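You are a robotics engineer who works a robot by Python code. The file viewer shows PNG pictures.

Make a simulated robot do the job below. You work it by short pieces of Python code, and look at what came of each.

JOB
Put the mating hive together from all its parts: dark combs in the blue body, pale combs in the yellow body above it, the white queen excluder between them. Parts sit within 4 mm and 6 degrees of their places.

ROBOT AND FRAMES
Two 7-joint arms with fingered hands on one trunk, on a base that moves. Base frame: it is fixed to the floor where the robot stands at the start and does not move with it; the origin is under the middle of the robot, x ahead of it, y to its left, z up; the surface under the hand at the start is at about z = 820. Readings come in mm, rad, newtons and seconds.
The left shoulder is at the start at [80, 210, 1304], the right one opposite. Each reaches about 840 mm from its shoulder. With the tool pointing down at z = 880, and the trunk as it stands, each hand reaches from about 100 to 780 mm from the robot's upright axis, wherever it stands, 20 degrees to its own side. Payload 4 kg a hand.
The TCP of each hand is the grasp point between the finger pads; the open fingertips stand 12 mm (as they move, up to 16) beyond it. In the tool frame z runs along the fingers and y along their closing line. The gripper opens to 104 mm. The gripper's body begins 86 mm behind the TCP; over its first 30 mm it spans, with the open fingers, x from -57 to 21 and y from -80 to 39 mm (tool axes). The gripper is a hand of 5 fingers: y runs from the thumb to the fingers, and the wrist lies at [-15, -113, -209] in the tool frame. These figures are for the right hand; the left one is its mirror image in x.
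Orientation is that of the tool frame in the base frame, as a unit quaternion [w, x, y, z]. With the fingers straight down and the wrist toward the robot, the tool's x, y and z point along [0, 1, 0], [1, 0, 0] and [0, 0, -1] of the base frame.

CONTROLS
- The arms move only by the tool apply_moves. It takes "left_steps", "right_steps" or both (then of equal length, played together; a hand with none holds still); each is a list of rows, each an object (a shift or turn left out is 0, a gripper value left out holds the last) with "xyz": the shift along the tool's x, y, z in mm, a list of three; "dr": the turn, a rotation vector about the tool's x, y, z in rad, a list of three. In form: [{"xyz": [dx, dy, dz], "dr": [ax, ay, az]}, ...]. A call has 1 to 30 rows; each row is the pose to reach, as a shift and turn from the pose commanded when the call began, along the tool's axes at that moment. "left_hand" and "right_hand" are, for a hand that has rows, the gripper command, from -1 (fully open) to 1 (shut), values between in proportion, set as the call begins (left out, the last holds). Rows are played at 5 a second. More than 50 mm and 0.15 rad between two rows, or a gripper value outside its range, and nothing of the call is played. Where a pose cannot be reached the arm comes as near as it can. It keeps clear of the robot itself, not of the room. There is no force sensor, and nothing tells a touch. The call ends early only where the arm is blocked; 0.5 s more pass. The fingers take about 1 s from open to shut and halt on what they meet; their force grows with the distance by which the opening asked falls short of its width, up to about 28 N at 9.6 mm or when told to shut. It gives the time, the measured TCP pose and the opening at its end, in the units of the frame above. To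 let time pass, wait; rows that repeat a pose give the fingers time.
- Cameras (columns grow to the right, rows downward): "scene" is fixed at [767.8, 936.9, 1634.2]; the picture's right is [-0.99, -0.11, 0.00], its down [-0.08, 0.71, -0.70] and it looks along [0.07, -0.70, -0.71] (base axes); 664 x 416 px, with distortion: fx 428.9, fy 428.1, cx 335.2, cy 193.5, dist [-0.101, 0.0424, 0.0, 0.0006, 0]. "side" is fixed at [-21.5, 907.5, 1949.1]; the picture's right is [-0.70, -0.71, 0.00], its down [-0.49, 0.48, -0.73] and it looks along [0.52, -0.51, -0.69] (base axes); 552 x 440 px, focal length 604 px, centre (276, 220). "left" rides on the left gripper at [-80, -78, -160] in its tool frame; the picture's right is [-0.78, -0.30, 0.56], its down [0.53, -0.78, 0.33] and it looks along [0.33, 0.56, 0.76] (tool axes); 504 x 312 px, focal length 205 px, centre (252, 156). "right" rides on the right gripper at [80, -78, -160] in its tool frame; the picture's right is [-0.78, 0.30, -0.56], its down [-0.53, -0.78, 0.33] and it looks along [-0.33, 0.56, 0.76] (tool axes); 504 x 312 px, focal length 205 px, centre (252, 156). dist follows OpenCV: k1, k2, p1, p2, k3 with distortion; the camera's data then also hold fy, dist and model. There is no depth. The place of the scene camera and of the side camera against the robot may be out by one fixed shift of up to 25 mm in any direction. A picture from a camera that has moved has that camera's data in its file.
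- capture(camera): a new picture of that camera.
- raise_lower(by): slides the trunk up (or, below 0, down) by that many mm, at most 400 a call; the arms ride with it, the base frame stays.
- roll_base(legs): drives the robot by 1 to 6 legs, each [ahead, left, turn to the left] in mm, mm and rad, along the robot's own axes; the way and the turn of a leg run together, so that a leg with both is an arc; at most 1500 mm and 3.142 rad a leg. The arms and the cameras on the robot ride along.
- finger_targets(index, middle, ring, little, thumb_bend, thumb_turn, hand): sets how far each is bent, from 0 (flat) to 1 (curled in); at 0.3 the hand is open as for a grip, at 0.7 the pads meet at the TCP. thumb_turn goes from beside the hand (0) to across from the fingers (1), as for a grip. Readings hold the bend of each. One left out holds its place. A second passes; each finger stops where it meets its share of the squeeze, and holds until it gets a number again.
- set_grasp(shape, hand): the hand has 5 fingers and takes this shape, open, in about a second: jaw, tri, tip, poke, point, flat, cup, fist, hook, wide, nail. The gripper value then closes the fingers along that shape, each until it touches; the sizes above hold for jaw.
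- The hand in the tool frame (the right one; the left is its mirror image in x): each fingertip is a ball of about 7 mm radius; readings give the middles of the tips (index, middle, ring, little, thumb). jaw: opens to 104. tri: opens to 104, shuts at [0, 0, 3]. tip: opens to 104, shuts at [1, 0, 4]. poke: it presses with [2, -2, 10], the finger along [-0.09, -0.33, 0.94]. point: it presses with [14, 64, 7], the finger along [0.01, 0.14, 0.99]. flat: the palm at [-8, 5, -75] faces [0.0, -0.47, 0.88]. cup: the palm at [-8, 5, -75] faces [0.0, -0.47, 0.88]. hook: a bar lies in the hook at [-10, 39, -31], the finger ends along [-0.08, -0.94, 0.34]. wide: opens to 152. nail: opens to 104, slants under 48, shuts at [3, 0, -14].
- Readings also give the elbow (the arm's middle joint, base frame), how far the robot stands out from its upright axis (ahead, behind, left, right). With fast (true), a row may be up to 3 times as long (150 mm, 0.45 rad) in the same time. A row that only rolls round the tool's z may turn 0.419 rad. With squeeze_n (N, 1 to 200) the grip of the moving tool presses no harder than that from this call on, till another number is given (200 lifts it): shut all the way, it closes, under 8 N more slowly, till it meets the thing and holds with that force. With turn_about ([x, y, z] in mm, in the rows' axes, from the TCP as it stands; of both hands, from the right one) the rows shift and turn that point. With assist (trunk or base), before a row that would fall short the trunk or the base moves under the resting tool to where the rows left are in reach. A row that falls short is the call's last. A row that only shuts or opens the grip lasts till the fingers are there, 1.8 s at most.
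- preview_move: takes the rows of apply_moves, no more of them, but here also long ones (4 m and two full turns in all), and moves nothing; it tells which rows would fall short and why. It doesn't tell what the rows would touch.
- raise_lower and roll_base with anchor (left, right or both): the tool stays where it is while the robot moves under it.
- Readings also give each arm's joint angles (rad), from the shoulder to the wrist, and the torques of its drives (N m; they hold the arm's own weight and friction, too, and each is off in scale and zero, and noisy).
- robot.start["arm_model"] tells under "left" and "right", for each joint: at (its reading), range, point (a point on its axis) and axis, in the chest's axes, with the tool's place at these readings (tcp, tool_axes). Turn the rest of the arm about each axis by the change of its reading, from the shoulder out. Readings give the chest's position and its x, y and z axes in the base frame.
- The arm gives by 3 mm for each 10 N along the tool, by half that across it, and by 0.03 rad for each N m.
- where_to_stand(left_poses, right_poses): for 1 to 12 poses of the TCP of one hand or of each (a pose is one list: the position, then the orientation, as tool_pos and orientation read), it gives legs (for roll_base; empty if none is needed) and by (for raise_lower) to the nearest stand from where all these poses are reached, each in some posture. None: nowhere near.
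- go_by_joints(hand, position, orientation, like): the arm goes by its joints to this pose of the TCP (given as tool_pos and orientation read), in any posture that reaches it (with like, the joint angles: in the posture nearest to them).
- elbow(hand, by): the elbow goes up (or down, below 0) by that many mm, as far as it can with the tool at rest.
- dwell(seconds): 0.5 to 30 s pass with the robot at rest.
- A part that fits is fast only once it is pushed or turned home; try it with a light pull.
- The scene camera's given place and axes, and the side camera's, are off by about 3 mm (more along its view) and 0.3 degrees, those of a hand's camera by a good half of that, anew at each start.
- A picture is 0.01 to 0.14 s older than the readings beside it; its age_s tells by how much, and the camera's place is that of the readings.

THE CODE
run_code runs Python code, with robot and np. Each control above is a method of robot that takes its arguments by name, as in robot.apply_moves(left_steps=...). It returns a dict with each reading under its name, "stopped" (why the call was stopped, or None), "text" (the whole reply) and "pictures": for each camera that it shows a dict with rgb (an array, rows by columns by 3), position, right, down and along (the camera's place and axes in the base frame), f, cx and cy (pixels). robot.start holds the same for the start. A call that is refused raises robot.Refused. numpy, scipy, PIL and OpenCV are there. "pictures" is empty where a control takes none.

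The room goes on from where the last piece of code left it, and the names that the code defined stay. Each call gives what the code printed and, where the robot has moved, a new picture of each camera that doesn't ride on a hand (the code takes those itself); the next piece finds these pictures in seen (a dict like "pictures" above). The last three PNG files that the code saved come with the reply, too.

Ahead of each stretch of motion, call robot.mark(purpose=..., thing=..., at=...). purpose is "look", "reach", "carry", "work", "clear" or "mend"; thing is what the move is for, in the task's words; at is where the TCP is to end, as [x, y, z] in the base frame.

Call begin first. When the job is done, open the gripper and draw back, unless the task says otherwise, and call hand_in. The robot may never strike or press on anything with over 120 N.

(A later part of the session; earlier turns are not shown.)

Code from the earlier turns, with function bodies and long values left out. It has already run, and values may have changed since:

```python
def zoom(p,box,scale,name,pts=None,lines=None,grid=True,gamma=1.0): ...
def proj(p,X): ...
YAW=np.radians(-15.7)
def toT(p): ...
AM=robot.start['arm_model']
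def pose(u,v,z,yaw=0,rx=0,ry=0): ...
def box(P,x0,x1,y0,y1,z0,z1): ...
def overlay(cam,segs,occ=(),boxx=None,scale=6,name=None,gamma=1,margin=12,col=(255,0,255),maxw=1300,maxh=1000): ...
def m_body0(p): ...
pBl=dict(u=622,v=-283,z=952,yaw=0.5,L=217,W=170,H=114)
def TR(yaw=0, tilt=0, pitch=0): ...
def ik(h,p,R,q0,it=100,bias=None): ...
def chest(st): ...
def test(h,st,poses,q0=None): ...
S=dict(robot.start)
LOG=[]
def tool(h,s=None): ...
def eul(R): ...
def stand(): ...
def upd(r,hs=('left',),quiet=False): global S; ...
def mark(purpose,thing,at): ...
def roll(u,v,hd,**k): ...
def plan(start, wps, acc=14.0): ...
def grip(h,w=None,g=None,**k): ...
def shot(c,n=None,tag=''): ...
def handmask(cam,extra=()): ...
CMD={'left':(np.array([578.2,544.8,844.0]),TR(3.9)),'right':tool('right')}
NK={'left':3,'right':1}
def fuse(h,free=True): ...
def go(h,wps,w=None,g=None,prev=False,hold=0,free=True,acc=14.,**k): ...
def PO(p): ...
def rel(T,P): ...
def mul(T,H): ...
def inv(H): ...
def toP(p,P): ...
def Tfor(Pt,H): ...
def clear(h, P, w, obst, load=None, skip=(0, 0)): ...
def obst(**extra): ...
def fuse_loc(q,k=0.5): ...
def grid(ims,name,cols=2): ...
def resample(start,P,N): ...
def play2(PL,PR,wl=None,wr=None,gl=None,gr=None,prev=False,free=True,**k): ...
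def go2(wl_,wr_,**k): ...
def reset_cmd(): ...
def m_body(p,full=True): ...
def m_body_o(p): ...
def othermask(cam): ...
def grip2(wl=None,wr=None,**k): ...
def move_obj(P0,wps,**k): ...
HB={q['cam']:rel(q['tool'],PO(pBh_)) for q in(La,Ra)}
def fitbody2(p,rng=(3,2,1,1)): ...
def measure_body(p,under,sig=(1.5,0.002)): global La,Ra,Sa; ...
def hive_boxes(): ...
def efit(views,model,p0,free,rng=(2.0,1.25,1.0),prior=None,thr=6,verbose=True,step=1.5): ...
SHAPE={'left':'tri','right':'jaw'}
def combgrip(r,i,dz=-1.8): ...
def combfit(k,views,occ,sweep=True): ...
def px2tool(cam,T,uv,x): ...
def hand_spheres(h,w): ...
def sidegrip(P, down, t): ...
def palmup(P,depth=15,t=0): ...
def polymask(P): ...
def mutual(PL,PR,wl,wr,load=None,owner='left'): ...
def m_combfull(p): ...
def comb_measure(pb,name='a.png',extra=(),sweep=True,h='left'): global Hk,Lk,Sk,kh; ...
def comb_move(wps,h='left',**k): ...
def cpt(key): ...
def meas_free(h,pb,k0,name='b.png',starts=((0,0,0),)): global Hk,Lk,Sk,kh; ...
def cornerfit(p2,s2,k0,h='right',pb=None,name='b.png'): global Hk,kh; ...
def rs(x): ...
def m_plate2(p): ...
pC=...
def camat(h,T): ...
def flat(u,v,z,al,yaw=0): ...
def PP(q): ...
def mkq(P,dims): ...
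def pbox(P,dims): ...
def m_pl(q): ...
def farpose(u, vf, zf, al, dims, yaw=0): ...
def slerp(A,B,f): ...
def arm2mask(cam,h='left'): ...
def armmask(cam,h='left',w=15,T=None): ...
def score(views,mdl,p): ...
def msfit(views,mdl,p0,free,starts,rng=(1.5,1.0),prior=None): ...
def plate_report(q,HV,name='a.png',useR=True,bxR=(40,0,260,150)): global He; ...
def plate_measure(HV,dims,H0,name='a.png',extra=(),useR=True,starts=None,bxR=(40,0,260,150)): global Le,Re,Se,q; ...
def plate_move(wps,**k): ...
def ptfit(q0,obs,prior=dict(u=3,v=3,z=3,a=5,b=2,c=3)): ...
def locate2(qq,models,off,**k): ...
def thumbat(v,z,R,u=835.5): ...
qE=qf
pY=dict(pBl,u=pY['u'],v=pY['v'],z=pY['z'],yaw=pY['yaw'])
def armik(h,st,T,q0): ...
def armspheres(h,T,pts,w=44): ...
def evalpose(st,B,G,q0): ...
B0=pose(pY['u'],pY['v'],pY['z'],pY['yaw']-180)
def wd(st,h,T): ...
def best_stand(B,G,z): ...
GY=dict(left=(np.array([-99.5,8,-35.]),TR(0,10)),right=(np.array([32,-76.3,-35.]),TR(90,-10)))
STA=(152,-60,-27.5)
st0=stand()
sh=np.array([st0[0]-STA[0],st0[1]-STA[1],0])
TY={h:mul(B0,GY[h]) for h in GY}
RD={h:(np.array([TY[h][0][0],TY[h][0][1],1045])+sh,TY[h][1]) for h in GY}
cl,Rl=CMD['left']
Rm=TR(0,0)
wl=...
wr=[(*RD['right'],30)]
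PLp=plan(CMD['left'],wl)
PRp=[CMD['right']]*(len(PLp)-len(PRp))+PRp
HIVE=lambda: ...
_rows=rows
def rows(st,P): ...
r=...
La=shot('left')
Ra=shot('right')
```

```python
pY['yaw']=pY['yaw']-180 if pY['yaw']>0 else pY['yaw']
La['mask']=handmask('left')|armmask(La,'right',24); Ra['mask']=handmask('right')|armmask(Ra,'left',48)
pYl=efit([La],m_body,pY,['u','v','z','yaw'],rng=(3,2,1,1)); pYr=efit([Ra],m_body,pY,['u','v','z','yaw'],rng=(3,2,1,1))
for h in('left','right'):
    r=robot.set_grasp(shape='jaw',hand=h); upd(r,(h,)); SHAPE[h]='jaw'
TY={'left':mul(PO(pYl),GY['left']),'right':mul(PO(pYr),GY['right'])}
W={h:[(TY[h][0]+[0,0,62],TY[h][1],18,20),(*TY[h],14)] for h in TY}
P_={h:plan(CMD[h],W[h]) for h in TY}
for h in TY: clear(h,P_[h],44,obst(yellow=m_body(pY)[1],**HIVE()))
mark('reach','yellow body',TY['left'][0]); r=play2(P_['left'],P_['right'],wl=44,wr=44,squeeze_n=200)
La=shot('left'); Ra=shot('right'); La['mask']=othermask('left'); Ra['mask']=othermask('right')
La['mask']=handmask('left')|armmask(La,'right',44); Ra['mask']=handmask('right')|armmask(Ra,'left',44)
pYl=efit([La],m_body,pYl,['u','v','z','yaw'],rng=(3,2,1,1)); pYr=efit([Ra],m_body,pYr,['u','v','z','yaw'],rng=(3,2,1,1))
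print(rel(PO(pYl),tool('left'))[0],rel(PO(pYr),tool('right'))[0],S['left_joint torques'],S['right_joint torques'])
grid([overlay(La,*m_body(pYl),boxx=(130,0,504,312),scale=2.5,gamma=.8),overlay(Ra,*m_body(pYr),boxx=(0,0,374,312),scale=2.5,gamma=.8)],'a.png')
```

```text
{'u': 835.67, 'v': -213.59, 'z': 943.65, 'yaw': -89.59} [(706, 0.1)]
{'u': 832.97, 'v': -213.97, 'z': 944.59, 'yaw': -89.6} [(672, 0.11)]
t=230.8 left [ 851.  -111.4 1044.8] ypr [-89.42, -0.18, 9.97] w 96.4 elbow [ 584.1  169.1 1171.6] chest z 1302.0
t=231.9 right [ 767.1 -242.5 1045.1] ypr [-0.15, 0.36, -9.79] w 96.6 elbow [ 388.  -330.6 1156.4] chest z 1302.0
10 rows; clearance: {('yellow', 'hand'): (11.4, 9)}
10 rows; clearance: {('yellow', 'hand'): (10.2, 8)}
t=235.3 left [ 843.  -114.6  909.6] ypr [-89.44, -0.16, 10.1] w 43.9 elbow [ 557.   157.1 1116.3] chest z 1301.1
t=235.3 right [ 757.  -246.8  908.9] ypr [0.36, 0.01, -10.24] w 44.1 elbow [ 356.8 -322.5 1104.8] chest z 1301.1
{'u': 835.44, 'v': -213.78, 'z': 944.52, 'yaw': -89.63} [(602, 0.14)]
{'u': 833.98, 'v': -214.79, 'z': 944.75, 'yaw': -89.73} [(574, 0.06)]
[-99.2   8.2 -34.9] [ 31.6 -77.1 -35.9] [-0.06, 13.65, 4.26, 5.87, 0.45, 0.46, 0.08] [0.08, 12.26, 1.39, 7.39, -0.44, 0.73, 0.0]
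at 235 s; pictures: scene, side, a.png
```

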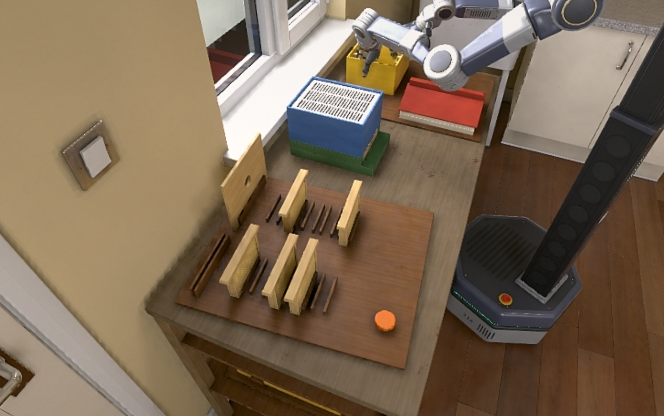

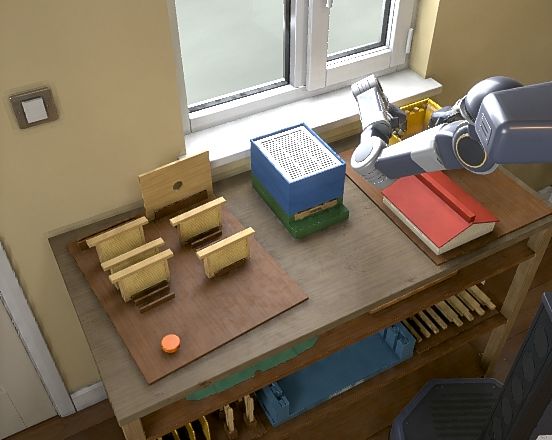

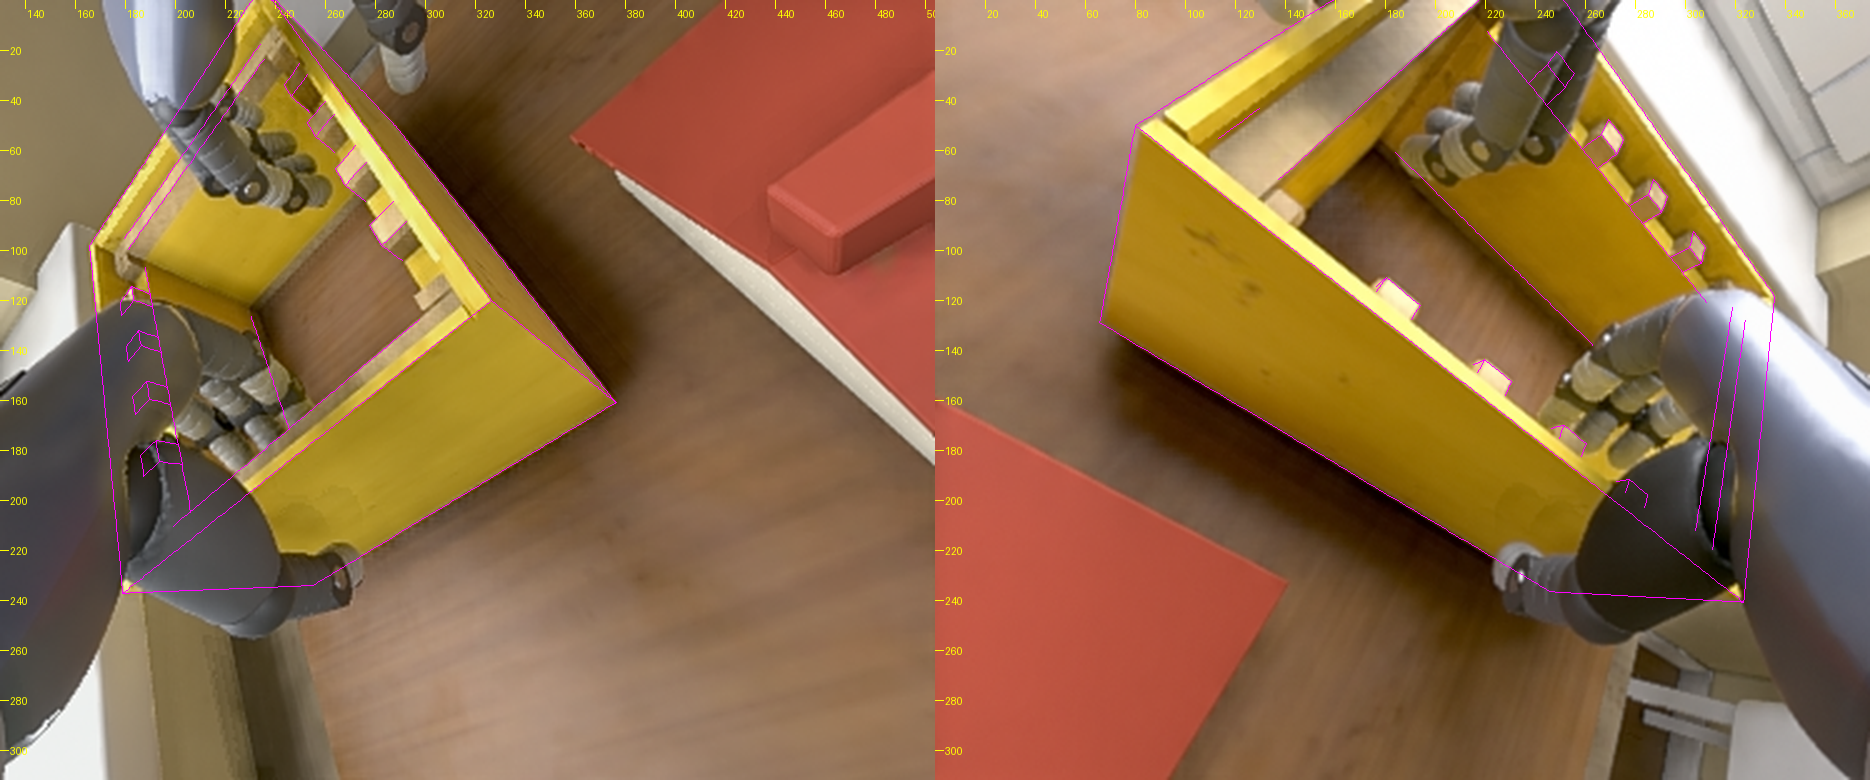

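```python
P=PO(pYl); Ls=[]
for x,z,col in[(90,-109,(255,0,255)),(100,-109,(0,255,255)),(90,-24.3,(0,255,0)),(90,-12.8,(255,0,0))]:
    Ls.append(([tuple(a) for a in proj(La,np.array([(x,y,z) for y in np.linspace(-67,67,8)])@P[1].T+P[0])],col))
P=PO(pYr); Lr=[]
for x,z,col in[(-90,-109,(255,0,255)),(-100,-109,(0,255,255)),(-90,-24.3,(0,255,0)),(-90,-12.8,(255,0,0))]:
    Lr.append(([tuple(a) for a in proj(Ra,np.array([(x,y,z) for y in np.linspace(-67,67,8)])@P[1].T+P[0])],col))
grid([zoom(La,(160,0,310,140),6,None,lines=Ls,gamma=.8),zoom(Ra,(90,0,240,140),6,None,lines=Lr,gamma=.8)],'a.png')
```

```text
at 235 s; pictures: a.png
```

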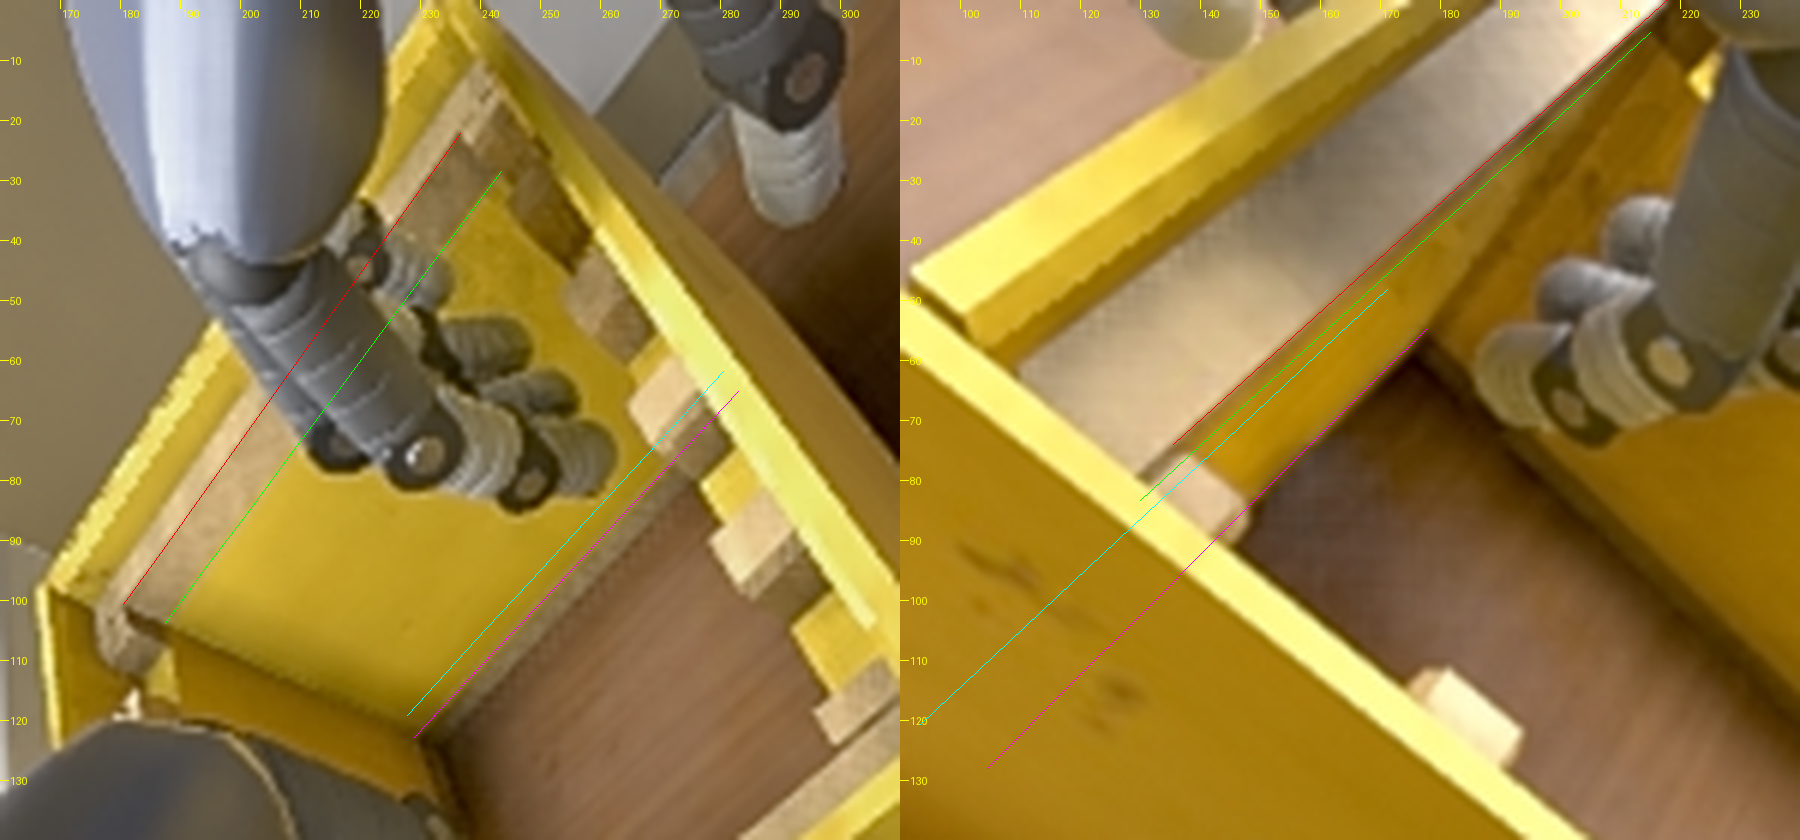

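```python
import inspect
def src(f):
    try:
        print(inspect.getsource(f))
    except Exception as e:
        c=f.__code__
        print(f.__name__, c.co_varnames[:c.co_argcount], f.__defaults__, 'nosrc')
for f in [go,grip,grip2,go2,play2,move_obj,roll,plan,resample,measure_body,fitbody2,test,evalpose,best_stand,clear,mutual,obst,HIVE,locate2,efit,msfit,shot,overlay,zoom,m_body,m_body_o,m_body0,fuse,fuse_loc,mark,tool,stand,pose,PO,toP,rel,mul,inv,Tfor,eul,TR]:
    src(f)
print(pY,pBl,GY)
print(tool('left'),tool('right'),stand())
```

```text
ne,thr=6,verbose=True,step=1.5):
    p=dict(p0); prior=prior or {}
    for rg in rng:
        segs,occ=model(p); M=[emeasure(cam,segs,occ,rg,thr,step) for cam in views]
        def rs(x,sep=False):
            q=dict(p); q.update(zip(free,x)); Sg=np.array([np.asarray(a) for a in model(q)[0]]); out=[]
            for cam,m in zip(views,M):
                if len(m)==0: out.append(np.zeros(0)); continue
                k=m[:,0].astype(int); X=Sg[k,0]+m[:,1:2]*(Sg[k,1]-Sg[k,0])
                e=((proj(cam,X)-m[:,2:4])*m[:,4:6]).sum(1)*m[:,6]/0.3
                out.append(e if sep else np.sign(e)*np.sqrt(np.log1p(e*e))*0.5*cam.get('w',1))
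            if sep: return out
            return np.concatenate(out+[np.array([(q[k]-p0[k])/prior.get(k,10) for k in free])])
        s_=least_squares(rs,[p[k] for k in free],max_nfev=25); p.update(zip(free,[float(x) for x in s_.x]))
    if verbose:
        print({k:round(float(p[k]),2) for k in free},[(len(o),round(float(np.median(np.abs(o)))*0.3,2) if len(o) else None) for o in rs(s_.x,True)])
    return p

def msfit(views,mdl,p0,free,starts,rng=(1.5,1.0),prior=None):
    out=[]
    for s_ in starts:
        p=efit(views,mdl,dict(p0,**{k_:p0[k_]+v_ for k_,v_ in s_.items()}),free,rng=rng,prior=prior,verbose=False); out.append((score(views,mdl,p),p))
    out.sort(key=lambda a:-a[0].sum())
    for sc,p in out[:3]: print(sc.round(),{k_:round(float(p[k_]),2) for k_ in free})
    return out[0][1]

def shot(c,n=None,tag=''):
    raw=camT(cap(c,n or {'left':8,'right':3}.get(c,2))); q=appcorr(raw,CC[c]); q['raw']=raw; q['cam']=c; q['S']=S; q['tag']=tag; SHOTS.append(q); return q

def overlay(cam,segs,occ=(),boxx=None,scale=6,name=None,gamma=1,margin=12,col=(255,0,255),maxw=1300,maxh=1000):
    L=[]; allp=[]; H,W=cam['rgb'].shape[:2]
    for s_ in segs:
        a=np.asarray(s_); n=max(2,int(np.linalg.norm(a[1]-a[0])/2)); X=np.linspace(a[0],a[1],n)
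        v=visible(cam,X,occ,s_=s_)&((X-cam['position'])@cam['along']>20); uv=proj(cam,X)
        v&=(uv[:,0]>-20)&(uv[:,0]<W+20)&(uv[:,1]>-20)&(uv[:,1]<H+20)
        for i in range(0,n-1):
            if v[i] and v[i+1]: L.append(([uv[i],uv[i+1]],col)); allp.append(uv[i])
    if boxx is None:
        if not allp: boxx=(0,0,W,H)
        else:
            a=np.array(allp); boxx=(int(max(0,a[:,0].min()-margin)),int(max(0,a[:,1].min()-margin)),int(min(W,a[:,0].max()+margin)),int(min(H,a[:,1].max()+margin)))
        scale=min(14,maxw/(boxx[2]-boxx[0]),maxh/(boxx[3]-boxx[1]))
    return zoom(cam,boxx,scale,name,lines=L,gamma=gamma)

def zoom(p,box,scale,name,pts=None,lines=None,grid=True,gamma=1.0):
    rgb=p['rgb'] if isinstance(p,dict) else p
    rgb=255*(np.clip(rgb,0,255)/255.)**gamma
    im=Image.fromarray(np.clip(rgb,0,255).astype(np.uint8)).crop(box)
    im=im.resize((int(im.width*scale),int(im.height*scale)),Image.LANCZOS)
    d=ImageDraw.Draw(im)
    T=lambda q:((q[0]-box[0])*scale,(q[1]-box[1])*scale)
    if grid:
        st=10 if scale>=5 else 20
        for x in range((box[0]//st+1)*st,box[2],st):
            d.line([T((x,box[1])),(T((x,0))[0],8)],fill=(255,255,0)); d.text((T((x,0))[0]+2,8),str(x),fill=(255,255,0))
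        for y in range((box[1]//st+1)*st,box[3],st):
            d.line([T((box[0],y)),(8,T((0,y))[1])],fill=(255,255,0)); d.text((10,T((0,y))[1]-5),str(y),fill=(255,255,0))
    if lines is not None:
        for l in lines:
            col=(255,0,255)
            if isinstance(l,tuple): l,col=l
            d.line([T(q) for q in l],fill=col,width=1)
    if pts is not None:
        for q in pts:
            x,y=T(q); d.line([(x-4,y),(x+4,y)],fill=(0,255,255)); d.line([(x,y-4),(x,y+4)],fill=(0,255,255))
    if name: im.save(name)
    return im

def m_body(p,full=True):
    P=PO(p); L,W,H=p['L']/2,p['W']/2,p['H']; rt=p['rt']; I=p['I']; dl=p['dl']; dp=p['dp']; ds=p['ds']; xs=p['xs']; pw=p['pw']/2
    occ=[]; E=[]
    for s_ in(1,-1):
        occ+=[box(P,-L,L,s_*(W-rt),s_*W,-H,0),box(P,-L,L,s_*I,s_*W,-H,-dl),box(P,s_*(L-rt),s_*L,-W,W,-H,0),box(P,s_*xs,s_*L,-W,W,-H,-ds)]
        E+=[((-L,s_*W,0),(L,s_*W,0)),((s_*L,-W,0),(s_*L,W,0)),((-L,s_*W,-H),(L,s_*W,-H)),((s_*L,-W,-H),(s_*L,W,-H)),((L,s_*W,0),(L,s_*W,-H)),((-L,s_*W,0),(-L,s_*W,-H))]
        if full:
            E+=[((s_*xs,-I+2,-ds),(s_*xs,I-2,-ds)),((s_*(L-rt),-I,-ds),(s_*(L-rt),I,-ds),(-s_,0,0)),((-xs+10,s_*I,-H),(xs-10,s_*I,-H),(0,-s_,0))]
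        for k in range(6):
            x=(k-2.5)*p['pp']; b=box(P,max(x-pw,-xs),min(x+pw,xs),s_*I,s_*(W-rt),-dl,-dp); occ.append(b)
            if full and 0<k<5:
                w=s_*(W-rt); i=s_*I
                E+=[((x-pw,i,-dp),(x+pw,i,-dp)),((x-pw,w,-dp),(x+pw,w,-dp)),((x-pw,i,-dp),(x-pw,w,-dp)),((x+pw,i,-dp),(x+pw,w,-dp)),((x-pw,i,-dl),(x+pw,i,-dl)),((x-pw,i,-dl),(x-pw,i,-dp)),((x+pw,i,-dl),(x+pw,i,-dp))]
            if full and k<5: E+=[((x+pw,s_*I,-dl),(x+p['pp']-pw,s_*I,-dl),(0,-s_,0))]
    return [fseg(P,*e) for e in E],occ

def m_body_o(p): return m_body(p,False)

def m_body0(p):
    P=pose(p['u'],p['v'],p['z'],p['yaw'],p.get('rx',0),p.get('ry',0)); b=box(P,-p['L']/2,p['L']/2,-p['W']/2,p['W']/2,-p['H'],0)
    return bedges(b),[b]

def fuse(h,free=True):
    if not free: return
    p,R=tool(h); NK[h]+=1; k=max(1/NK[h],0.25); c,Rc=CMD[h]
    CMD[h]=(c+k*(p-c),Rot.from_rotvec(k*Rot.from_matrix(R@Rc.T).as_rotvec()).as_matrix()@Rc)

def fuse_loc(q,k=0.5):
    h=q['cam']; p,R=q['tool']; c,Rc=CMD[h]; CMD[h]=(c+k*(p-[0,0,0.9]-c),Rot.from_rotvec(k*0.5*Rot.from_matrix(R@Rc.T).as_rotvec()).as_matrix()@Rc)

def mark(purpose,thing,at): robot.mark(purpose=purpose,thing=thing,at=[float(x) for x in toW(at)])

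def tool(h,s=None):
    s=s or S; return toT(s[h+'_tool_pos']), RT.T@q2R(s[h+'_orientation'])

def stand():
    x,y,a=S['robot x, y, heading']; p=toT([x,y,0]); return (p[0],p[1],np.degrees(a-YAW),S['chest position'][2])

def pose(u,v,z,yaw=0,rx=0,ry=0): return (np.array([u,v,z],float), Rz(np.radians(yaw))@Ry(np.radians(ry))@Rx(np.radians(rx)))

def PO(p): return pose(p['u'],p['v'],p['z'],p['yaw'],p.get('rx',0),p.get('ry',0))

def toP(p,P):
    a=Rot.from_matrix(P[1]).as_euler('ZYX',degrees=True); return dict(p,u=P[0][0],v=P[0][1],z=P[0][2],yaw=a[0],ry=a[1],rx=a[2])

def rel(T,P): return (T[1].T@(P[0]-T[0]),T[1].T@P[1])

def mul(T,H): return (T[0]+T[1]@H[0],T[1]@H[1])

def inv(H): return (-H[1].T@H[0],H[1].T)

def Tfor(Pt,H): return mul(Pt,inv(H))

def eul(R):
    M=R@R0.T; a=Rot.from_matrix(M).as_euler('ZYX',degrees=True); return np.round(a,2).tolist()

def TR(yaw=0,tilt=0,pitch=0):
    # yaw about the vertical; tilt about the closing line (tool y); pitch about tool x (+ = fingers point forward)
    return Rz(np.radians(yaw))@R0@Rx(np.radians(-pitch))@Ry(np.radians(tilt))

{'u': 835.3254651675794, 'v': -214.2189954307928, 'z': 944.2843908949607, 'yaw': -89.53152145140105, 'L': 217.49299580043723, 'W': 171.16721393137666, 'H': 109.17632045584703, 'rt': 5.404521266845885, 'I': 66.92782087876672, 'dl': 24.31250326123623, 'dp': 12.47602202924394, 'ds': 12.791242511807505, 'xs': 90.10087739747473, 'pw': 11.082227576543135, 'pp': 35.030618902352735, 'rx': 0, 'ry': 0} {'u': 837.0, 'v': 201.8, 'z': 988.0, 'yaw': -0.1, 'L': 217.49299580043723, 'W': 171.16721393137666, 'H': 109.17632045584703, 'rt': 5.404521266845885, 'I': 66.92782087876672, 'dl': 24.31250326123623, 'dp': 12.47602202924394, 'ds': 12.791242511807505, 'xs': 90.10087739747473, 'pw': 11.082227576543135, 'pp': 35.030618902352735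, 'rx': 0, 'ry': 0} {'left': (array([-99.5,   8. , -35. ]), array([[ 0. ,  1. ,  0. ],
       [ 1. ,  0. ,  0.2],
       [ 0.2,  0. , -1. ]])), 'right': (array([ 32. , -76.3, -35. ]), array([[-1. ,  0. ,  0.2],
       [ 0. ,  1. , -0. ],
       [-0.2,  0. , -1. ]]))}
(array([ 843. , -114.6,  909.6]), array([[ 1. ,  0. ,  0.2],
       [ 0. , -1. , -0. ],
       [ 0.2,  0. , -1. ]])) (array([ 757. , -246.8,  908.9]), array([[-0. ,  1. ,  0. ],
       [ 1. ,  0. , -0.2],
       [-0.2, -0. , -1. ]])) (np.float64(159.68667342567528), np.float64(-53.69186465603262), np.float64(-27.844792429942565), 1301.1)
at 235 s; pictures: none, as the robot has not moved
```

```python
mark('reach','yellow body',tool('left')[0])
r=grip2(0,0)
print(S['left_opening'] if 'left_opening' in S else [k for k in S.keys()])
print(tool('left')[0],eul(tool('left')[1]),tool('right')[0],eul(tool('right')[1]))
print(CMD['left'][0],CMD['right'][0])
print(r['text'])
```

```text
t=237.0 left [ 842.7 -116.5  909.2] ypr [-89.64, 0.1, 10.18] w 13.7 elbow [ 562.5  152.9 1114.9] chest z 1301.1
t=237.0 right [ 757.2 -246.7  908.7] ypr [0.46, -0.12, -10.05] w 12.3 elbow [ 356.8 -322.5 1104.8] chest z 1301.1
[[-3.8, 12.1, 2.8], [10.3, 11.7, 2.8], [27.8, 13.3, 0.0], [42.7, 11.4, -10.8], [0.3, -15.1, 2.2]] 
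 [[7.3, 12.8, 4.4], [-10.9, 13.2, 4.0], [-26.2, 12.6, -0.1], [-42.9, 9.2, -11.7], [0.8, -14.6, 3.6]]
['stopped', 'text', 'time_s', 'left_tool_pos', 'left_orientation', 'left_width', 'left_shape', 'left_bend', 'left_fingertips', 'left_joint angles', 'left_joint torques', 'left_elbow', 'right_tool_pos', 'right_orientation', 'right_width', 'right_shape', 'right_bend', 'right_fingertips', 'right_joint angles', 'right_joint torques', 'right_elbow', 'trunk travel left (down, up)', 'robot x, y, heading', 'stands out', 'chest position', 'chest axes', 'pictures', 'arm_model', "left joints allow a turn about the tool's z of", "right joints allow a turn about the tool's z of"]
[ 842.7 -116.5  909.2] [-89.64, 0.1, 10.18] [ 757.2 -246.7  908.7] [0.46, -0.12, -10.05]
[ 843.  -114.3  909.1] [ 757.  -246.6  909.2]
time_s: 237.0
left_tool_pos: [779.7, -340.2, 909.2]
left_orientation: [0.011, 0.987, -0.133, 0.088]
left_width: 13.7
left_shape: jaw
left_bend: [0.67, 0.66, 0.66, 0.67, 0.64, 1.0]
left_fingertips: [[-3.8, 12.1, 2.8], [10.3, 11.7, 2.8], [27.8, 13.3, 0.0], [42.7, 11.4, -10.8], [0.3, -15.1, 2.2]]
left_joint angles: [0.665, 0.944, -0.981, 0.86, 1.278, -1.107, -1.267]
left_joint torques: [1.29, 14.34, 4.6, 4.8, 0.19, 0.72, 0.16]
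left_elbow: [582.9, -5.0, 1114.9]
right_tool_pos: [662.2, -442.4, 908.7]
right_orientation: [0.054, 0.792, 0.605, -0.069]
right_width: 12.3
right_shape: jaw
right_bend: [0.66, 0.66, 0.66, 0.7, 0.64, 1.0]
right_fingertips: [[7.3, 12.8, 4.4], [-10.9, 13.2, 4.0], [-26.2, 12.6, -0.1], [-42.9, 9.2, -11.7], [0.8, -14.6, 3.6]]
right_joint angles: [-0.323, 0.911, -0.693, 0.78, 0.148, -0.995, 0.353]
right_joint torques: [0.8, 12.01, 1.22, 7.21, -0.61, 0.45, -0.03]
right_elbow: [256.2, -407.0, 1104.8]
left joints allow a turn about the tool's z of: [0.698, -2.094]
right joints allow a turn about the tool's z of: [0.873, -0.873]
trunk travel left (down, up): [-678.0, 162.0]
robot x, y, heading: [139.2, -94.9, -0.76]
stands out: [692.0, 270.0, 442.0, 290.0]
chest position: [143.9, -96.2, 1301.1]
chest axes: [[0.7258, -0.6879, -0.0035], [0.6879, 0.7258, -0.001], [0.0032, -0.0017, 1.0]]
at 237 s; pictures: scene, side
```

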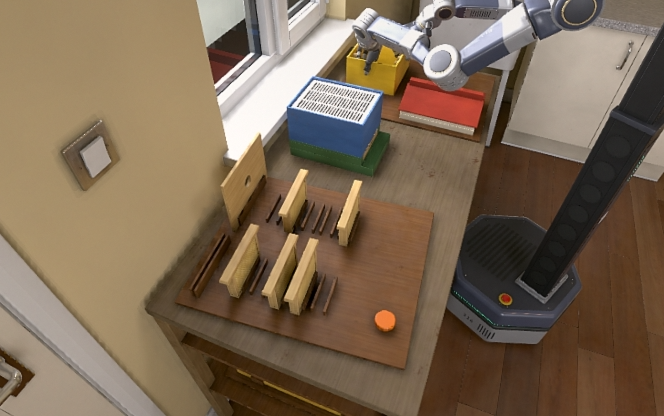

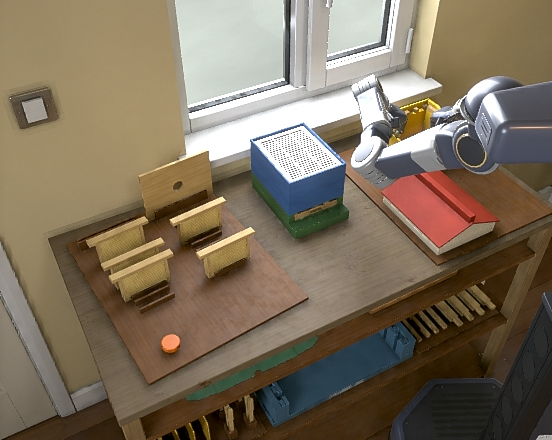

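```python
print(type(LOG),len(LOG)); 
try:
    for s_ in LOG:
        if isinstance(s_,dict) and s_.get('left_shape')=='jaw' and 5<s_['left_width']<25 and 5<s_['right_width']<25:
            print(s_['time_s'],s_['left_width'],s_['right_width'],tool('left',s_)[0],tool('right',s_)[0],s_['left_joint torques'][:4],s_['right_joint torques'][:4])
except Exception as e: print(e, LOG[-1])
La=shot('left'); Ra=shot('right')
grid([overlay(La,*m_body(pY),boxx=(150,0,504,312),scale=2.6,gamma=.8),overlay(Ra,*m_body(pY),boxx=(0,0,354,312),scale=2.6,gamma=.8)],'a.png')
```

```text
<class 'list'> 105
53.8 11.2 12.7 [ 621.5 -218.8  910. ] [ 619.2 -370.9  909.4] [-0.74, 7.4, 4.98, 6.33] [0.65, 7.29, 0.46, 7.41]
55.9 10.8 11.9 [ 619.6 -220.6 1035.2] [ 617.6 -372.6 1034.9] [0.16, 8.7, 6.64, 4.42] [-0.38, 8.2, 0.33, 6.6]
59.3 10.8 12.1 [ 622.7  271.7 1034.8] [ 625.4  120.6 1035.3] [0.13, 8.85, 6.74, 4.55] [0.66, 8.65, 0.86, 7.22]
62.5 10.7 12.0 [833.8 276.5 968.1] [830.3 126.1 965.7] [-1.13, 16.49, 5.13, 5.39] [-1.88, 13.3, 0.93, 8.38]
64.0 10.8 12.3 [829.8 276.3 955.5] [833.  124.4 954.7] [1.18, 15.77, 4.14, 4.32] [1.35, 13.91, 0.77, 9.29]
64.9 10.8 12.2 [829.4 275.7 952.7] [830.8 123.6 953.2] [-0.55, 12.3, 3.16, 3.39] [-0.49, 10.91, 0.4, 5.63]
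237.0 13.7 12.3 [ 842.7 -116.5  909.2] [ 757.2 -246.7  908.7] [1.29, 14.34, 4.6, 4.8] [0.8, 12.01, 1.22, 7.21]
at 237 s; pictures: a.png
```

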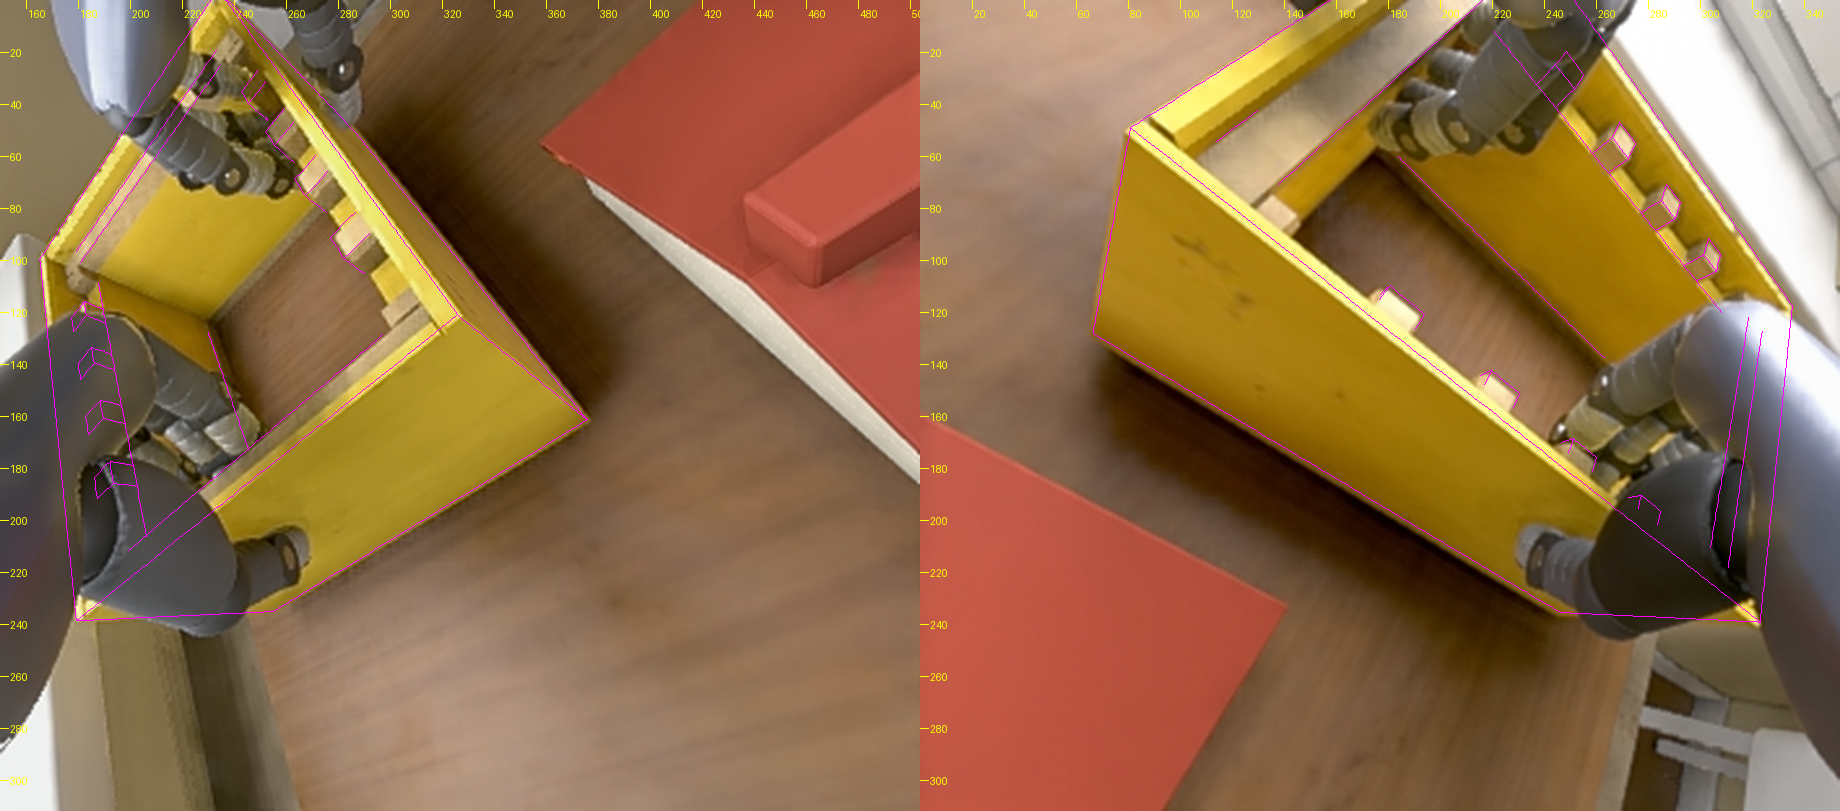

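```python
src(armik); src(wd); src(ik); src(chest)
La['mask']=othermask('left'); Ra['mask']=othermask('right')
La['tool']=tool('left'); Ra['tool']=tool('right')
a=efit([La],m_body,pY,['u','v','z','yaw','rx','ry'],rng=(3,2,1,1)); b=efit([Ra],m_body,pY,['u','v','z','yaw','rx','ry'],rng=(3,2,1,1))
HB['left']=rel(tool('left'),PO(a)); HB['right']=rel(tool('right'),PO(b))
G={h:rel(PO(pY),CMD[h]) for h in CMD}
q0={h:np.array(S[h+'_joint angles']) for h in G}
Bf=pose(837,201.8,1097,-0.1)
for hd in range(-10,45,10):
    print(hd,[ (v,[int(wd((156,v,hd,1301),h,mul(Bf,G[h]))) for h in G]) for v in range(-50,260,50)])
print([int(wd(stand(),h,CMD[h])) for h in G])
print({h:AM[h]['range'] for h in G})
```

```text
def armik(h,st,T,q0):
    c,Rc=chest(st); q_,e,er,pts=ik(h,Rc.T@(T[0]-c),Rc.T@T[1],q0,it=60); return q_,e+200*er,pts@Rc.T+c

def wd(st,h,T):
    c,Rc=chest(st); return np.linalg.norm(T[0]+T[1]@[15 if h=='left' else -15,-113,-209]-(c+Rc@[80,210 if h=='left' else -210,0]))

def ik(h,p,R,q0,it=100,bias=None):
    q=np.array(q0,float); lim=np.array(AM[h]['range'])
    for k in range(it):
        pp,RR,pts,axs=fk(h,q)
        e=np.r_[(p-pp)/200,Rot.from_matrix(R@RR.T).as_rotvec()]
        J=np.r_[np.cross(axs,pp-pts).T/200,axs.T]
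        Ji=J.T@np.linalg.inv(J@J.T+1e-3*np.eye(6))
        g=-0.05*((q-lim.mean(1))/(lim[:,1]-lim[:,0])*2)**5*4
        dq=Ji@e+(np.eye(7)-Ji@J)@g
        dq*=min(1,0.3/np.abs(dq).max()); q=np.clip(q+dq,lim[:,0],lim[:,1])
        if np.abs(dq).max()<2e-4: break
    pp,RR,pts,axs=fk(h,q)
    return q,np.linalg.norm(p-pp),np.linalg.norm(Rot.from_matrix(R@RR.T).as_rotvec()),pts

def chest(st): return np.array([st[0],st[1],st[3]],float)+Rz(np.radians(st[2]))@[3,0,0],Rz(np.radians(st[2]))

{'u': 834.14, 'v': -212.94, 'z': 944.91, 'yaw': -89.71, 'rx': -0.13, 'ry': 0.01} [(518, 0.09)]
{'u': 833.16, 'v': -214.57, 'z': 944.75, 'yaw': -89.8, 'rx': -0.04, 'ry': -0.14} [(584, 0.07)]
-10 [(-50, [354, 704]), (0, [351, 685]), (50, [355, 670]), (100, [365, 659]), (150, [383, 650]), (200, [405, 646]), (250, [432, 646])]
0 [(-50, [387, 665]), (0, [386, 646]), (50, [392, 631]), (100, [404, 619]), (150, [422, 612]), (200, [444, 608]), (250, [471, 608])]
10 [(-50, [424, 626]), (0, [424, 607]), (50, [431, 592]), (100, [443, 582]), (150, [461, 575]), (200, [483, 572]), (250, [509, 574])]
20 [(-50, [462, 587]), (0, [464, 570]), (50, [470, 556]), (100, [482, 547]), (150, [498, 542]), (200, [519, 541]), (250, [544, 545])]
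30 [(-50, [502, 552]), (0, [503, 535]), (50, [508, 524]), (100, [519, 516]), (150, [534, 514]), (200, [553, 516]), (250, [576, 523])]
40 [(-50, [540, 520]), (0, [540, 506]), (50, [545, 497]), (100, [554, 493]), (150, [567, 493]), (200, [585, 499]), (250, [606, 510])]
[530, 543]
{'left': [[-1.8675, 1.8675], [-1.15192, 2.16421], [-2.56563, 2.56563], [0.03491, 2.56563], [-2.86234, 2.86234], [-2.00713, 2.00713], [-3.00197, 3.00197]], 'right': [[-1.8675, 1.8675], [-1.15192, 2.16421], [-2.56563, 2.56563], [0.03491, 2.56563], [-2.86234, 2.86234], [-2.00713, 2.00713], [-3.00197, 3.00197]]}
at 237 s; pictures: none, as the robot has not moved
```

```python
st1=stand()
def chain(seq,q0,verbose=False):
    q=dict(q0); worst=0; dmin=1e9; wdm=0; marg=9
    for (st,B) in seq:
        o,d=evalpose(st,B,G,q); q={h:o[h][0] for h in o}
        e=max(o[h][1] for h in o); w=max(o[h][2] for h in o)
        m=min(np.min(np.minimum(q[h]-np.array(AM[h]['range'])[:,0],np.array(AM[h]['range'])[:,1]-q[h])) for h in q)
        if verbose: print(np.round(st[:3]),np.round(B[0]),round(toP({},B)['yaw']),'e %.1f wd %d %d d %d'%(e,o['left'][2],o['right'][2],d),np.round(q['left'],2).tolist(),np.round(q['right'],2).tolist())
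        worst=max(worst,e); dmin=min(dmin,d); wdm=max(wdm,w); marg=min(marg,m)
    return round(worst,1),round(dmin),round(wdm),round(marg,2)
def lerpB(a,b,f): return pose(*(np.array(a)+(np.array(b)-np.array(a))*f))
def mkseq(mid,st2,zc=1135):
    A=(835,-214,944,-89.6); A1=(825,-205,1000,-89.6); F=(837,201.8,zc,-0.1); seq=[]
    for f in(0,1): seq.append((st1,lerpB(A,A1,f)))
    for f in(.33,.66,1): seq.append((st1,lerpB(A1,mid,f)))
    for f in(.25,.5,.75,1): seq.append((tuple(np.array(st1)+f*(np.array(st2)-np.array(st1))),pose(*mid)))
    for f in(.33,.66,1): seq.append((st2,lerpB(mid,F,f)))
    seq.append((st2,pose(837,201.8,1097,-0.1)))
    return seq
for st2 in[(156,0,25,1301),(156,100,20,1301)]:
  for mid in[(790,-100,1135,-60),(790,-50,1135,-60),(790,-50,1135,-45),(790,0,1135,-45),(760,-50,1135,-50),(760,0,1135,-60),(790,-100,1135,-40)]:
    print(st2,mid,chain(mkseq(mid,st2),q0))
```

```text
(156, 0, 25, 1301) (790, -100, 1135, -60) (np.float64(0.0), 63, 555, np.float64(0.39))
(156, 0, 25, 1301) (790, -50, 1135, -60) (np.float64(0.0), 63, 555, np.float64(0.48))
(156, 0, 25, 1301) (790, -50, 1135, -45) (np.float64(0.0), 63, 555, np.float64(0.48))
(156, 0, 25, 1301) (790, 0, 1135, -45) (np.float64(0.0), 63, 555, np.float64(0.38))
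(156, 0, 25, 1301) (760, -50, 1135, -50) (np.float64(0.0), 63, 555, np.float64(0.41))
(156, 0, 25, 1301) (760, 0, 1135, -60) (np.float64(0.0), 63, 555, np.float64(0.34))
(156, 0, 25, 1301) (790, -100, 1135, -40) (np.float64(0.0), 63, 555, np.float64(0.44))
(156, 100, 20, 1301) (790, -100, 1135, -60) (np.float64(0.0), 63, 568, np.float64(0.39))
(156, 100, 20, 1301) (790, -50, 1135, -60) (np.float64(0.0), 63, 549, np.float64(0.43))
(156, 100, 20, 1301) (790, -50, 1135, -45) (np.float64(0.0), 63, 549, np.float64(0.48))
(156, 100, 20, 1301) (790, 0, 1135, -45) (np.float64(0.0), 63, 549, np.float64(0.38))
(156, 100, 20, 1301) (760, -50, 1135, -50) (np.float64(0.0), 63, 549, np.float64(0.39))
(156, 100, 20, 1301) (760, 0, 1135, -60) (np.float64(0.0), 63, 549, np.float64(0.34))
(156, 100, 20, 1301) (790, -100, 1135, -40) (np.float64(0.0), 63, 549, np.float64(0.45))
at 237 s; pictures: none, as the robot has not moved
```

```python
seen_=set()
for s_ in LOG:
    x,y,a_=s_['robot x, y, heading']; p=toT([x,y,0]); t=(round(p[0]),round(p[1]),round(np.degrees(a_-YAW)))
    if t not in seen_: seen_.add(t); print(t,s_['stands out'],end='; ')
print()
P0=PO(pY)
mid=(790,-55,1135,-48)
wps=[(P0[0]+[0,0,25],P0[1],14,10),(P0[0]+[-8,8,110],P0[1],30,50),(*pose(*mid),34)]
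P=plan(P0,wps)
load={h:[(lambda b:b)(box(inv(G[h]),-109,109,-86,86,-119,0))] for h in G}
O=obst(**HIVE()); O.pop('yellow')
for h in G: clear(h,[mul(p,G[h]) for p in P],14,O,load=load[h] if h=='left' else None)
P2=plan(pose(*mid),[(*pose(837,201.8,1125,-0.1),30)])
for h in G: clear(h,[mul(p,G[h]) for p in P2],14,O,load=load[h] if h=='left' else None)
print(chain(mkseq(mid,(152,15,26,1301)),q0,True))
move_obj(P0,wps,prev=True);
```

```text
(146, 349, -42) [565.0, 270.0, 357.0, 294.0]; (148, -273, -1) [520.0, 270.0, 478.0, 274.0]; (151, 196, 1) [518.0, 270.0, 470.0, 277.0]; (147, 359, -43) [484.0, 270.0, 558.0, 321.0]; (151, 347, -28) [627.0, 270.0, 408.0, 322.0]; (160, -54, -28) [691.0, 270.0, 470.0, 291.0]; 
13 rows; clearance: {('table', 'load'): (15.0, 0), ('roof', 'load'): (39.0, 4.5), ('blue', 'load'): (43.1, 12)}
13 rows; clearance: {}
11 rows; clearance: {('blue', 'load'): (18.0, 10), ('combs', 'load'): (32.9, 10), ('excl', 'load'): (25.5, 10)}
11 rows; clearance: {}
[160. -54. -28.] [ 835. -214.  944.] -90 e 0.0 wd 533 545 d 63 [0.65, 0.95, -0.95, 0.83, 1.27, -1.11, -1.29] [-0.34, 0.93, -0.69, 0.74, 0.15, -0.98, 0.36]
[160. -54. -28.] [ 825. -205. 1000.] -90 e 0.0 wd 505 520 d 63 [0.75, 1.0, -1.02, 1.01, 1.3, -1.2, -1.15] [-0.31, 0.95, -0.7, 0.92, 0.17, -1.16, 0.36]
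[160. -54. -28.] [ 813. -156. 1045.] -76 e 0.0 wd 430 508 d 63 [1.02, 0.99, -1.14, 1.41, 1.19, -1.22, -0.74] [-0.28, 1.02, -0.75, 0.99, 0.37, -1.2, 0.14]
[160. -54. -28.] [ 802. -106. 1089.] -62 e 0.0 wd 364 511 d 63 [1.23, 1.04, -1.21, 1.71, 1.11, -1.28, -0.38] [-0.28, 1.14, -0.82, 0.98, 0.62, -1.21, -0.06]
[160. -54. -28.] [ 790.  -55. 1135.] -48 e 0.0 wd 308 528 d 63 [1.38, 1.17, -1.25, 1.93, 1.1, -1.35, -0.01] [-0.33, 1.29, -0.86, 0.86, 0.88, -1.21, -0.3]
[158. -37. -14.] [ 790.  -55. 1135.] -48 e 0.0 wd 353 475 d 63 [0.94, 1.31, -1.32, 1.75, 1.1, -1.24, 0.1] [0.1, 1.25, -1.03, 1.18, 0.95, -1.25, -0.14]
[156. -19.  -1.] [ 790.  -55. 1135.] -48 e 0.0 wd 408 423 d 63 [0.5, 1.33, -1.29, 1.51, 1.08, -1.2, 0.07] [0.55, 1.27, -1.19, 1.45, 1.04, -1.25, -0.02]
[154.  -2.  13.] [ 790.  -55. 1135.] -48 e 0.0 wd 467 375 d 63 [0.08, 1.34, -1.2, 1.23, 1.07, -1.18, -0.04] [1.0, 1.28, -1.27, 1.66, 1.11, -1.25, -0.0]
[152.  15.  26.] [ 790.  -55. 1135.] -48 e 0.0 wd 524 341 d 63 [-0.34, 1.37, -1.08, 0.89, 1.06, -1.13, -0.22] [1.42, 1.15, -1.18, 1.8, 1.11, -1.36, -0.13]
[152  15  26] [ 806.   30. 1135.] -32 e 0.0 wd 496 394 d 63 [-0.19, 1.34, -1.13, 1.06, 0.91, -1.2, 0.09] [1.17, 1.24, -1.19, 1.58, 1.25, -1.27, -0.33]
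[152  15  26] [ 821.  114. 1135.] -16 e 0.0 wd 486 464 d 63 [-0.1, 1.35, -1.18, 1.13, 0.81, -1.27, 0.34] [0.87, 1.3, -1.14, 1.24, 1.38, -1.24, -0.64]
[152  15  26] [ 837.  202. 1135.] 0 e 0.0 wd 493 550 d 63 [-0.05, 1.38, -1.21, 1.08, 0.74, -1.33, 0.55] [0.46, 1.38, -0.97, 0.7, 1.44, -1.31, -1.08]
[152  15  26] [ 837.  202. 1097.] 0 e 0.0 wd 494 551 d 63 [-0.05, 1.3, -1.23, 1.08, 0.67, -1.27, 0.57] [0.46, 1.3, -0.94, 0.69, 1.39, -1.26, -1.12]
(np.float64(0.0), 63, 551, np.float64(0.45))
13 rows; every row is in reach
left fingertips at the last pose, as now bent (base frame): [[712.0, -185.0, 1094.0], [725.0, -179.0, 1098.0], [740.0, -172.0, 1104.0], [751.0, -166.0, 1117.0], [703.0, -159.0, 1097.0]]
right fingertips at the last pose, as now bent (base frame): [[697.0, -320.0, 1097.0], [706.0, -335.0, 1100.0], [713.0, -349.0, 1106.0], [715.0, -363.0, 1121.0], [676.0, -337.0, 1099.0]]
at 237 s; pictures: scene, side
```

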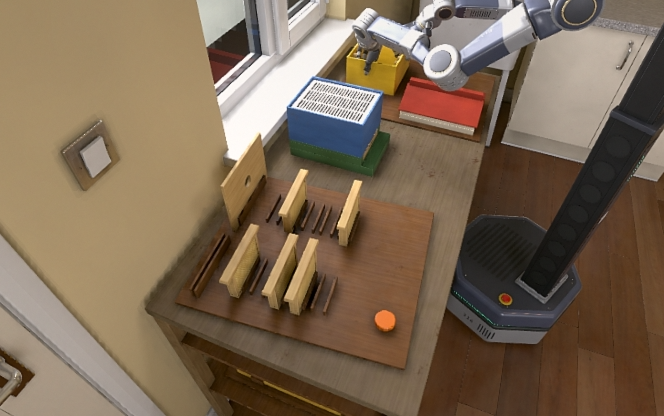

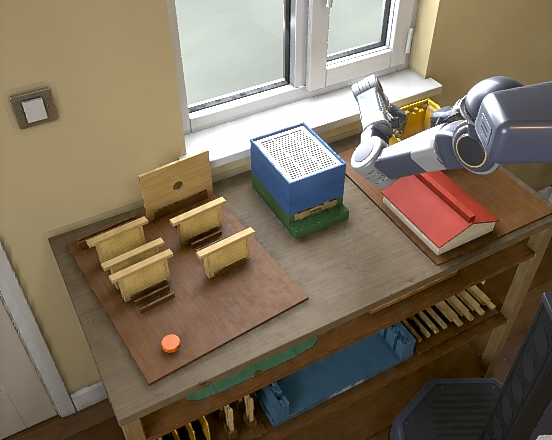

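```python
mark('carry','yellow body',mul(pose(837,201.8,1097,-0.1),G['left'])[0])
Bc=(P0[0]+[0,0,35],P0[1])
move_obj(P0,[(*Bc,14)],free=False)
def mbody_free():
    global La,Ra
    La=shot('left'); Ra=shot('right'); La['mask']=othermask('left'); Ra['mask']=othermask('right'); La['tool']=tool('left'); Ra['tool']=tool('right')
    p=fitbody2(toP(pY,mul(tool('left'),HB['left'])),rng=(5,3,2,1,1))
    grid([overlay(La,*m_body(p),boxx=(150,0,504,312),scale=2.6,gamma=.8),overlay(Ra,*m_body(p),boxx=(0,0,354,312),scale=2.6,gamma=.8)],'a.png')
    return p
pB_=mbody_free()
print(S['left_joint torques'],S['right_joint torques'],S['left_fingertips'],S['right_fingertips'])
```

```text
t=238.3 left [ 841.9 -114.8  943.8] ypr [-89.98, 0.08, 9.83] w 10.4 elbow [ 566.3  161.4 1127.7] chest z 1302.0
t=238.3 right [ 758.6 -246.2  944.6] ypr [0.61, 0.06, -10.07] w 9.0 elbow [ 360.2 -327.7 1112.3] chest z 1302.0
{'u': 837.93, 'v': -213.51, 'z': 974.52, 'yaw': -89.37, 'rx': -2.59, 'ry': -0.89} [(449, 0.11)]
{'u': 833.74, 'v': -214.78, 'z': 976.23, 'yaw': -89.33, 'rx': -2.46, 'ry': 1.02} [(539, 0.12)]
[1.75, 15.61, 6.15, 6.05, 0.34, 1.17, 0.1] [1.2, 14.0, 1.67, 7.61, -1.03, 0.55, -0.01] [[-1.6, 11.9, 4.0], [9.7, 11.4, 4.2], [26.9, 13.2, -0.4], [42.0, 12.5, -12.0], [0.2, -15.1, 3.1]] [[6.5, 12.1, 3.8], [-10.9, 13.2, 4.0], [-26.2, 12.6, -0.1], [-42.7, 6.9, -12.4], [1.3, -13.8, 3.2]]
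at 238 s; pictures: scene, side, a.png
```

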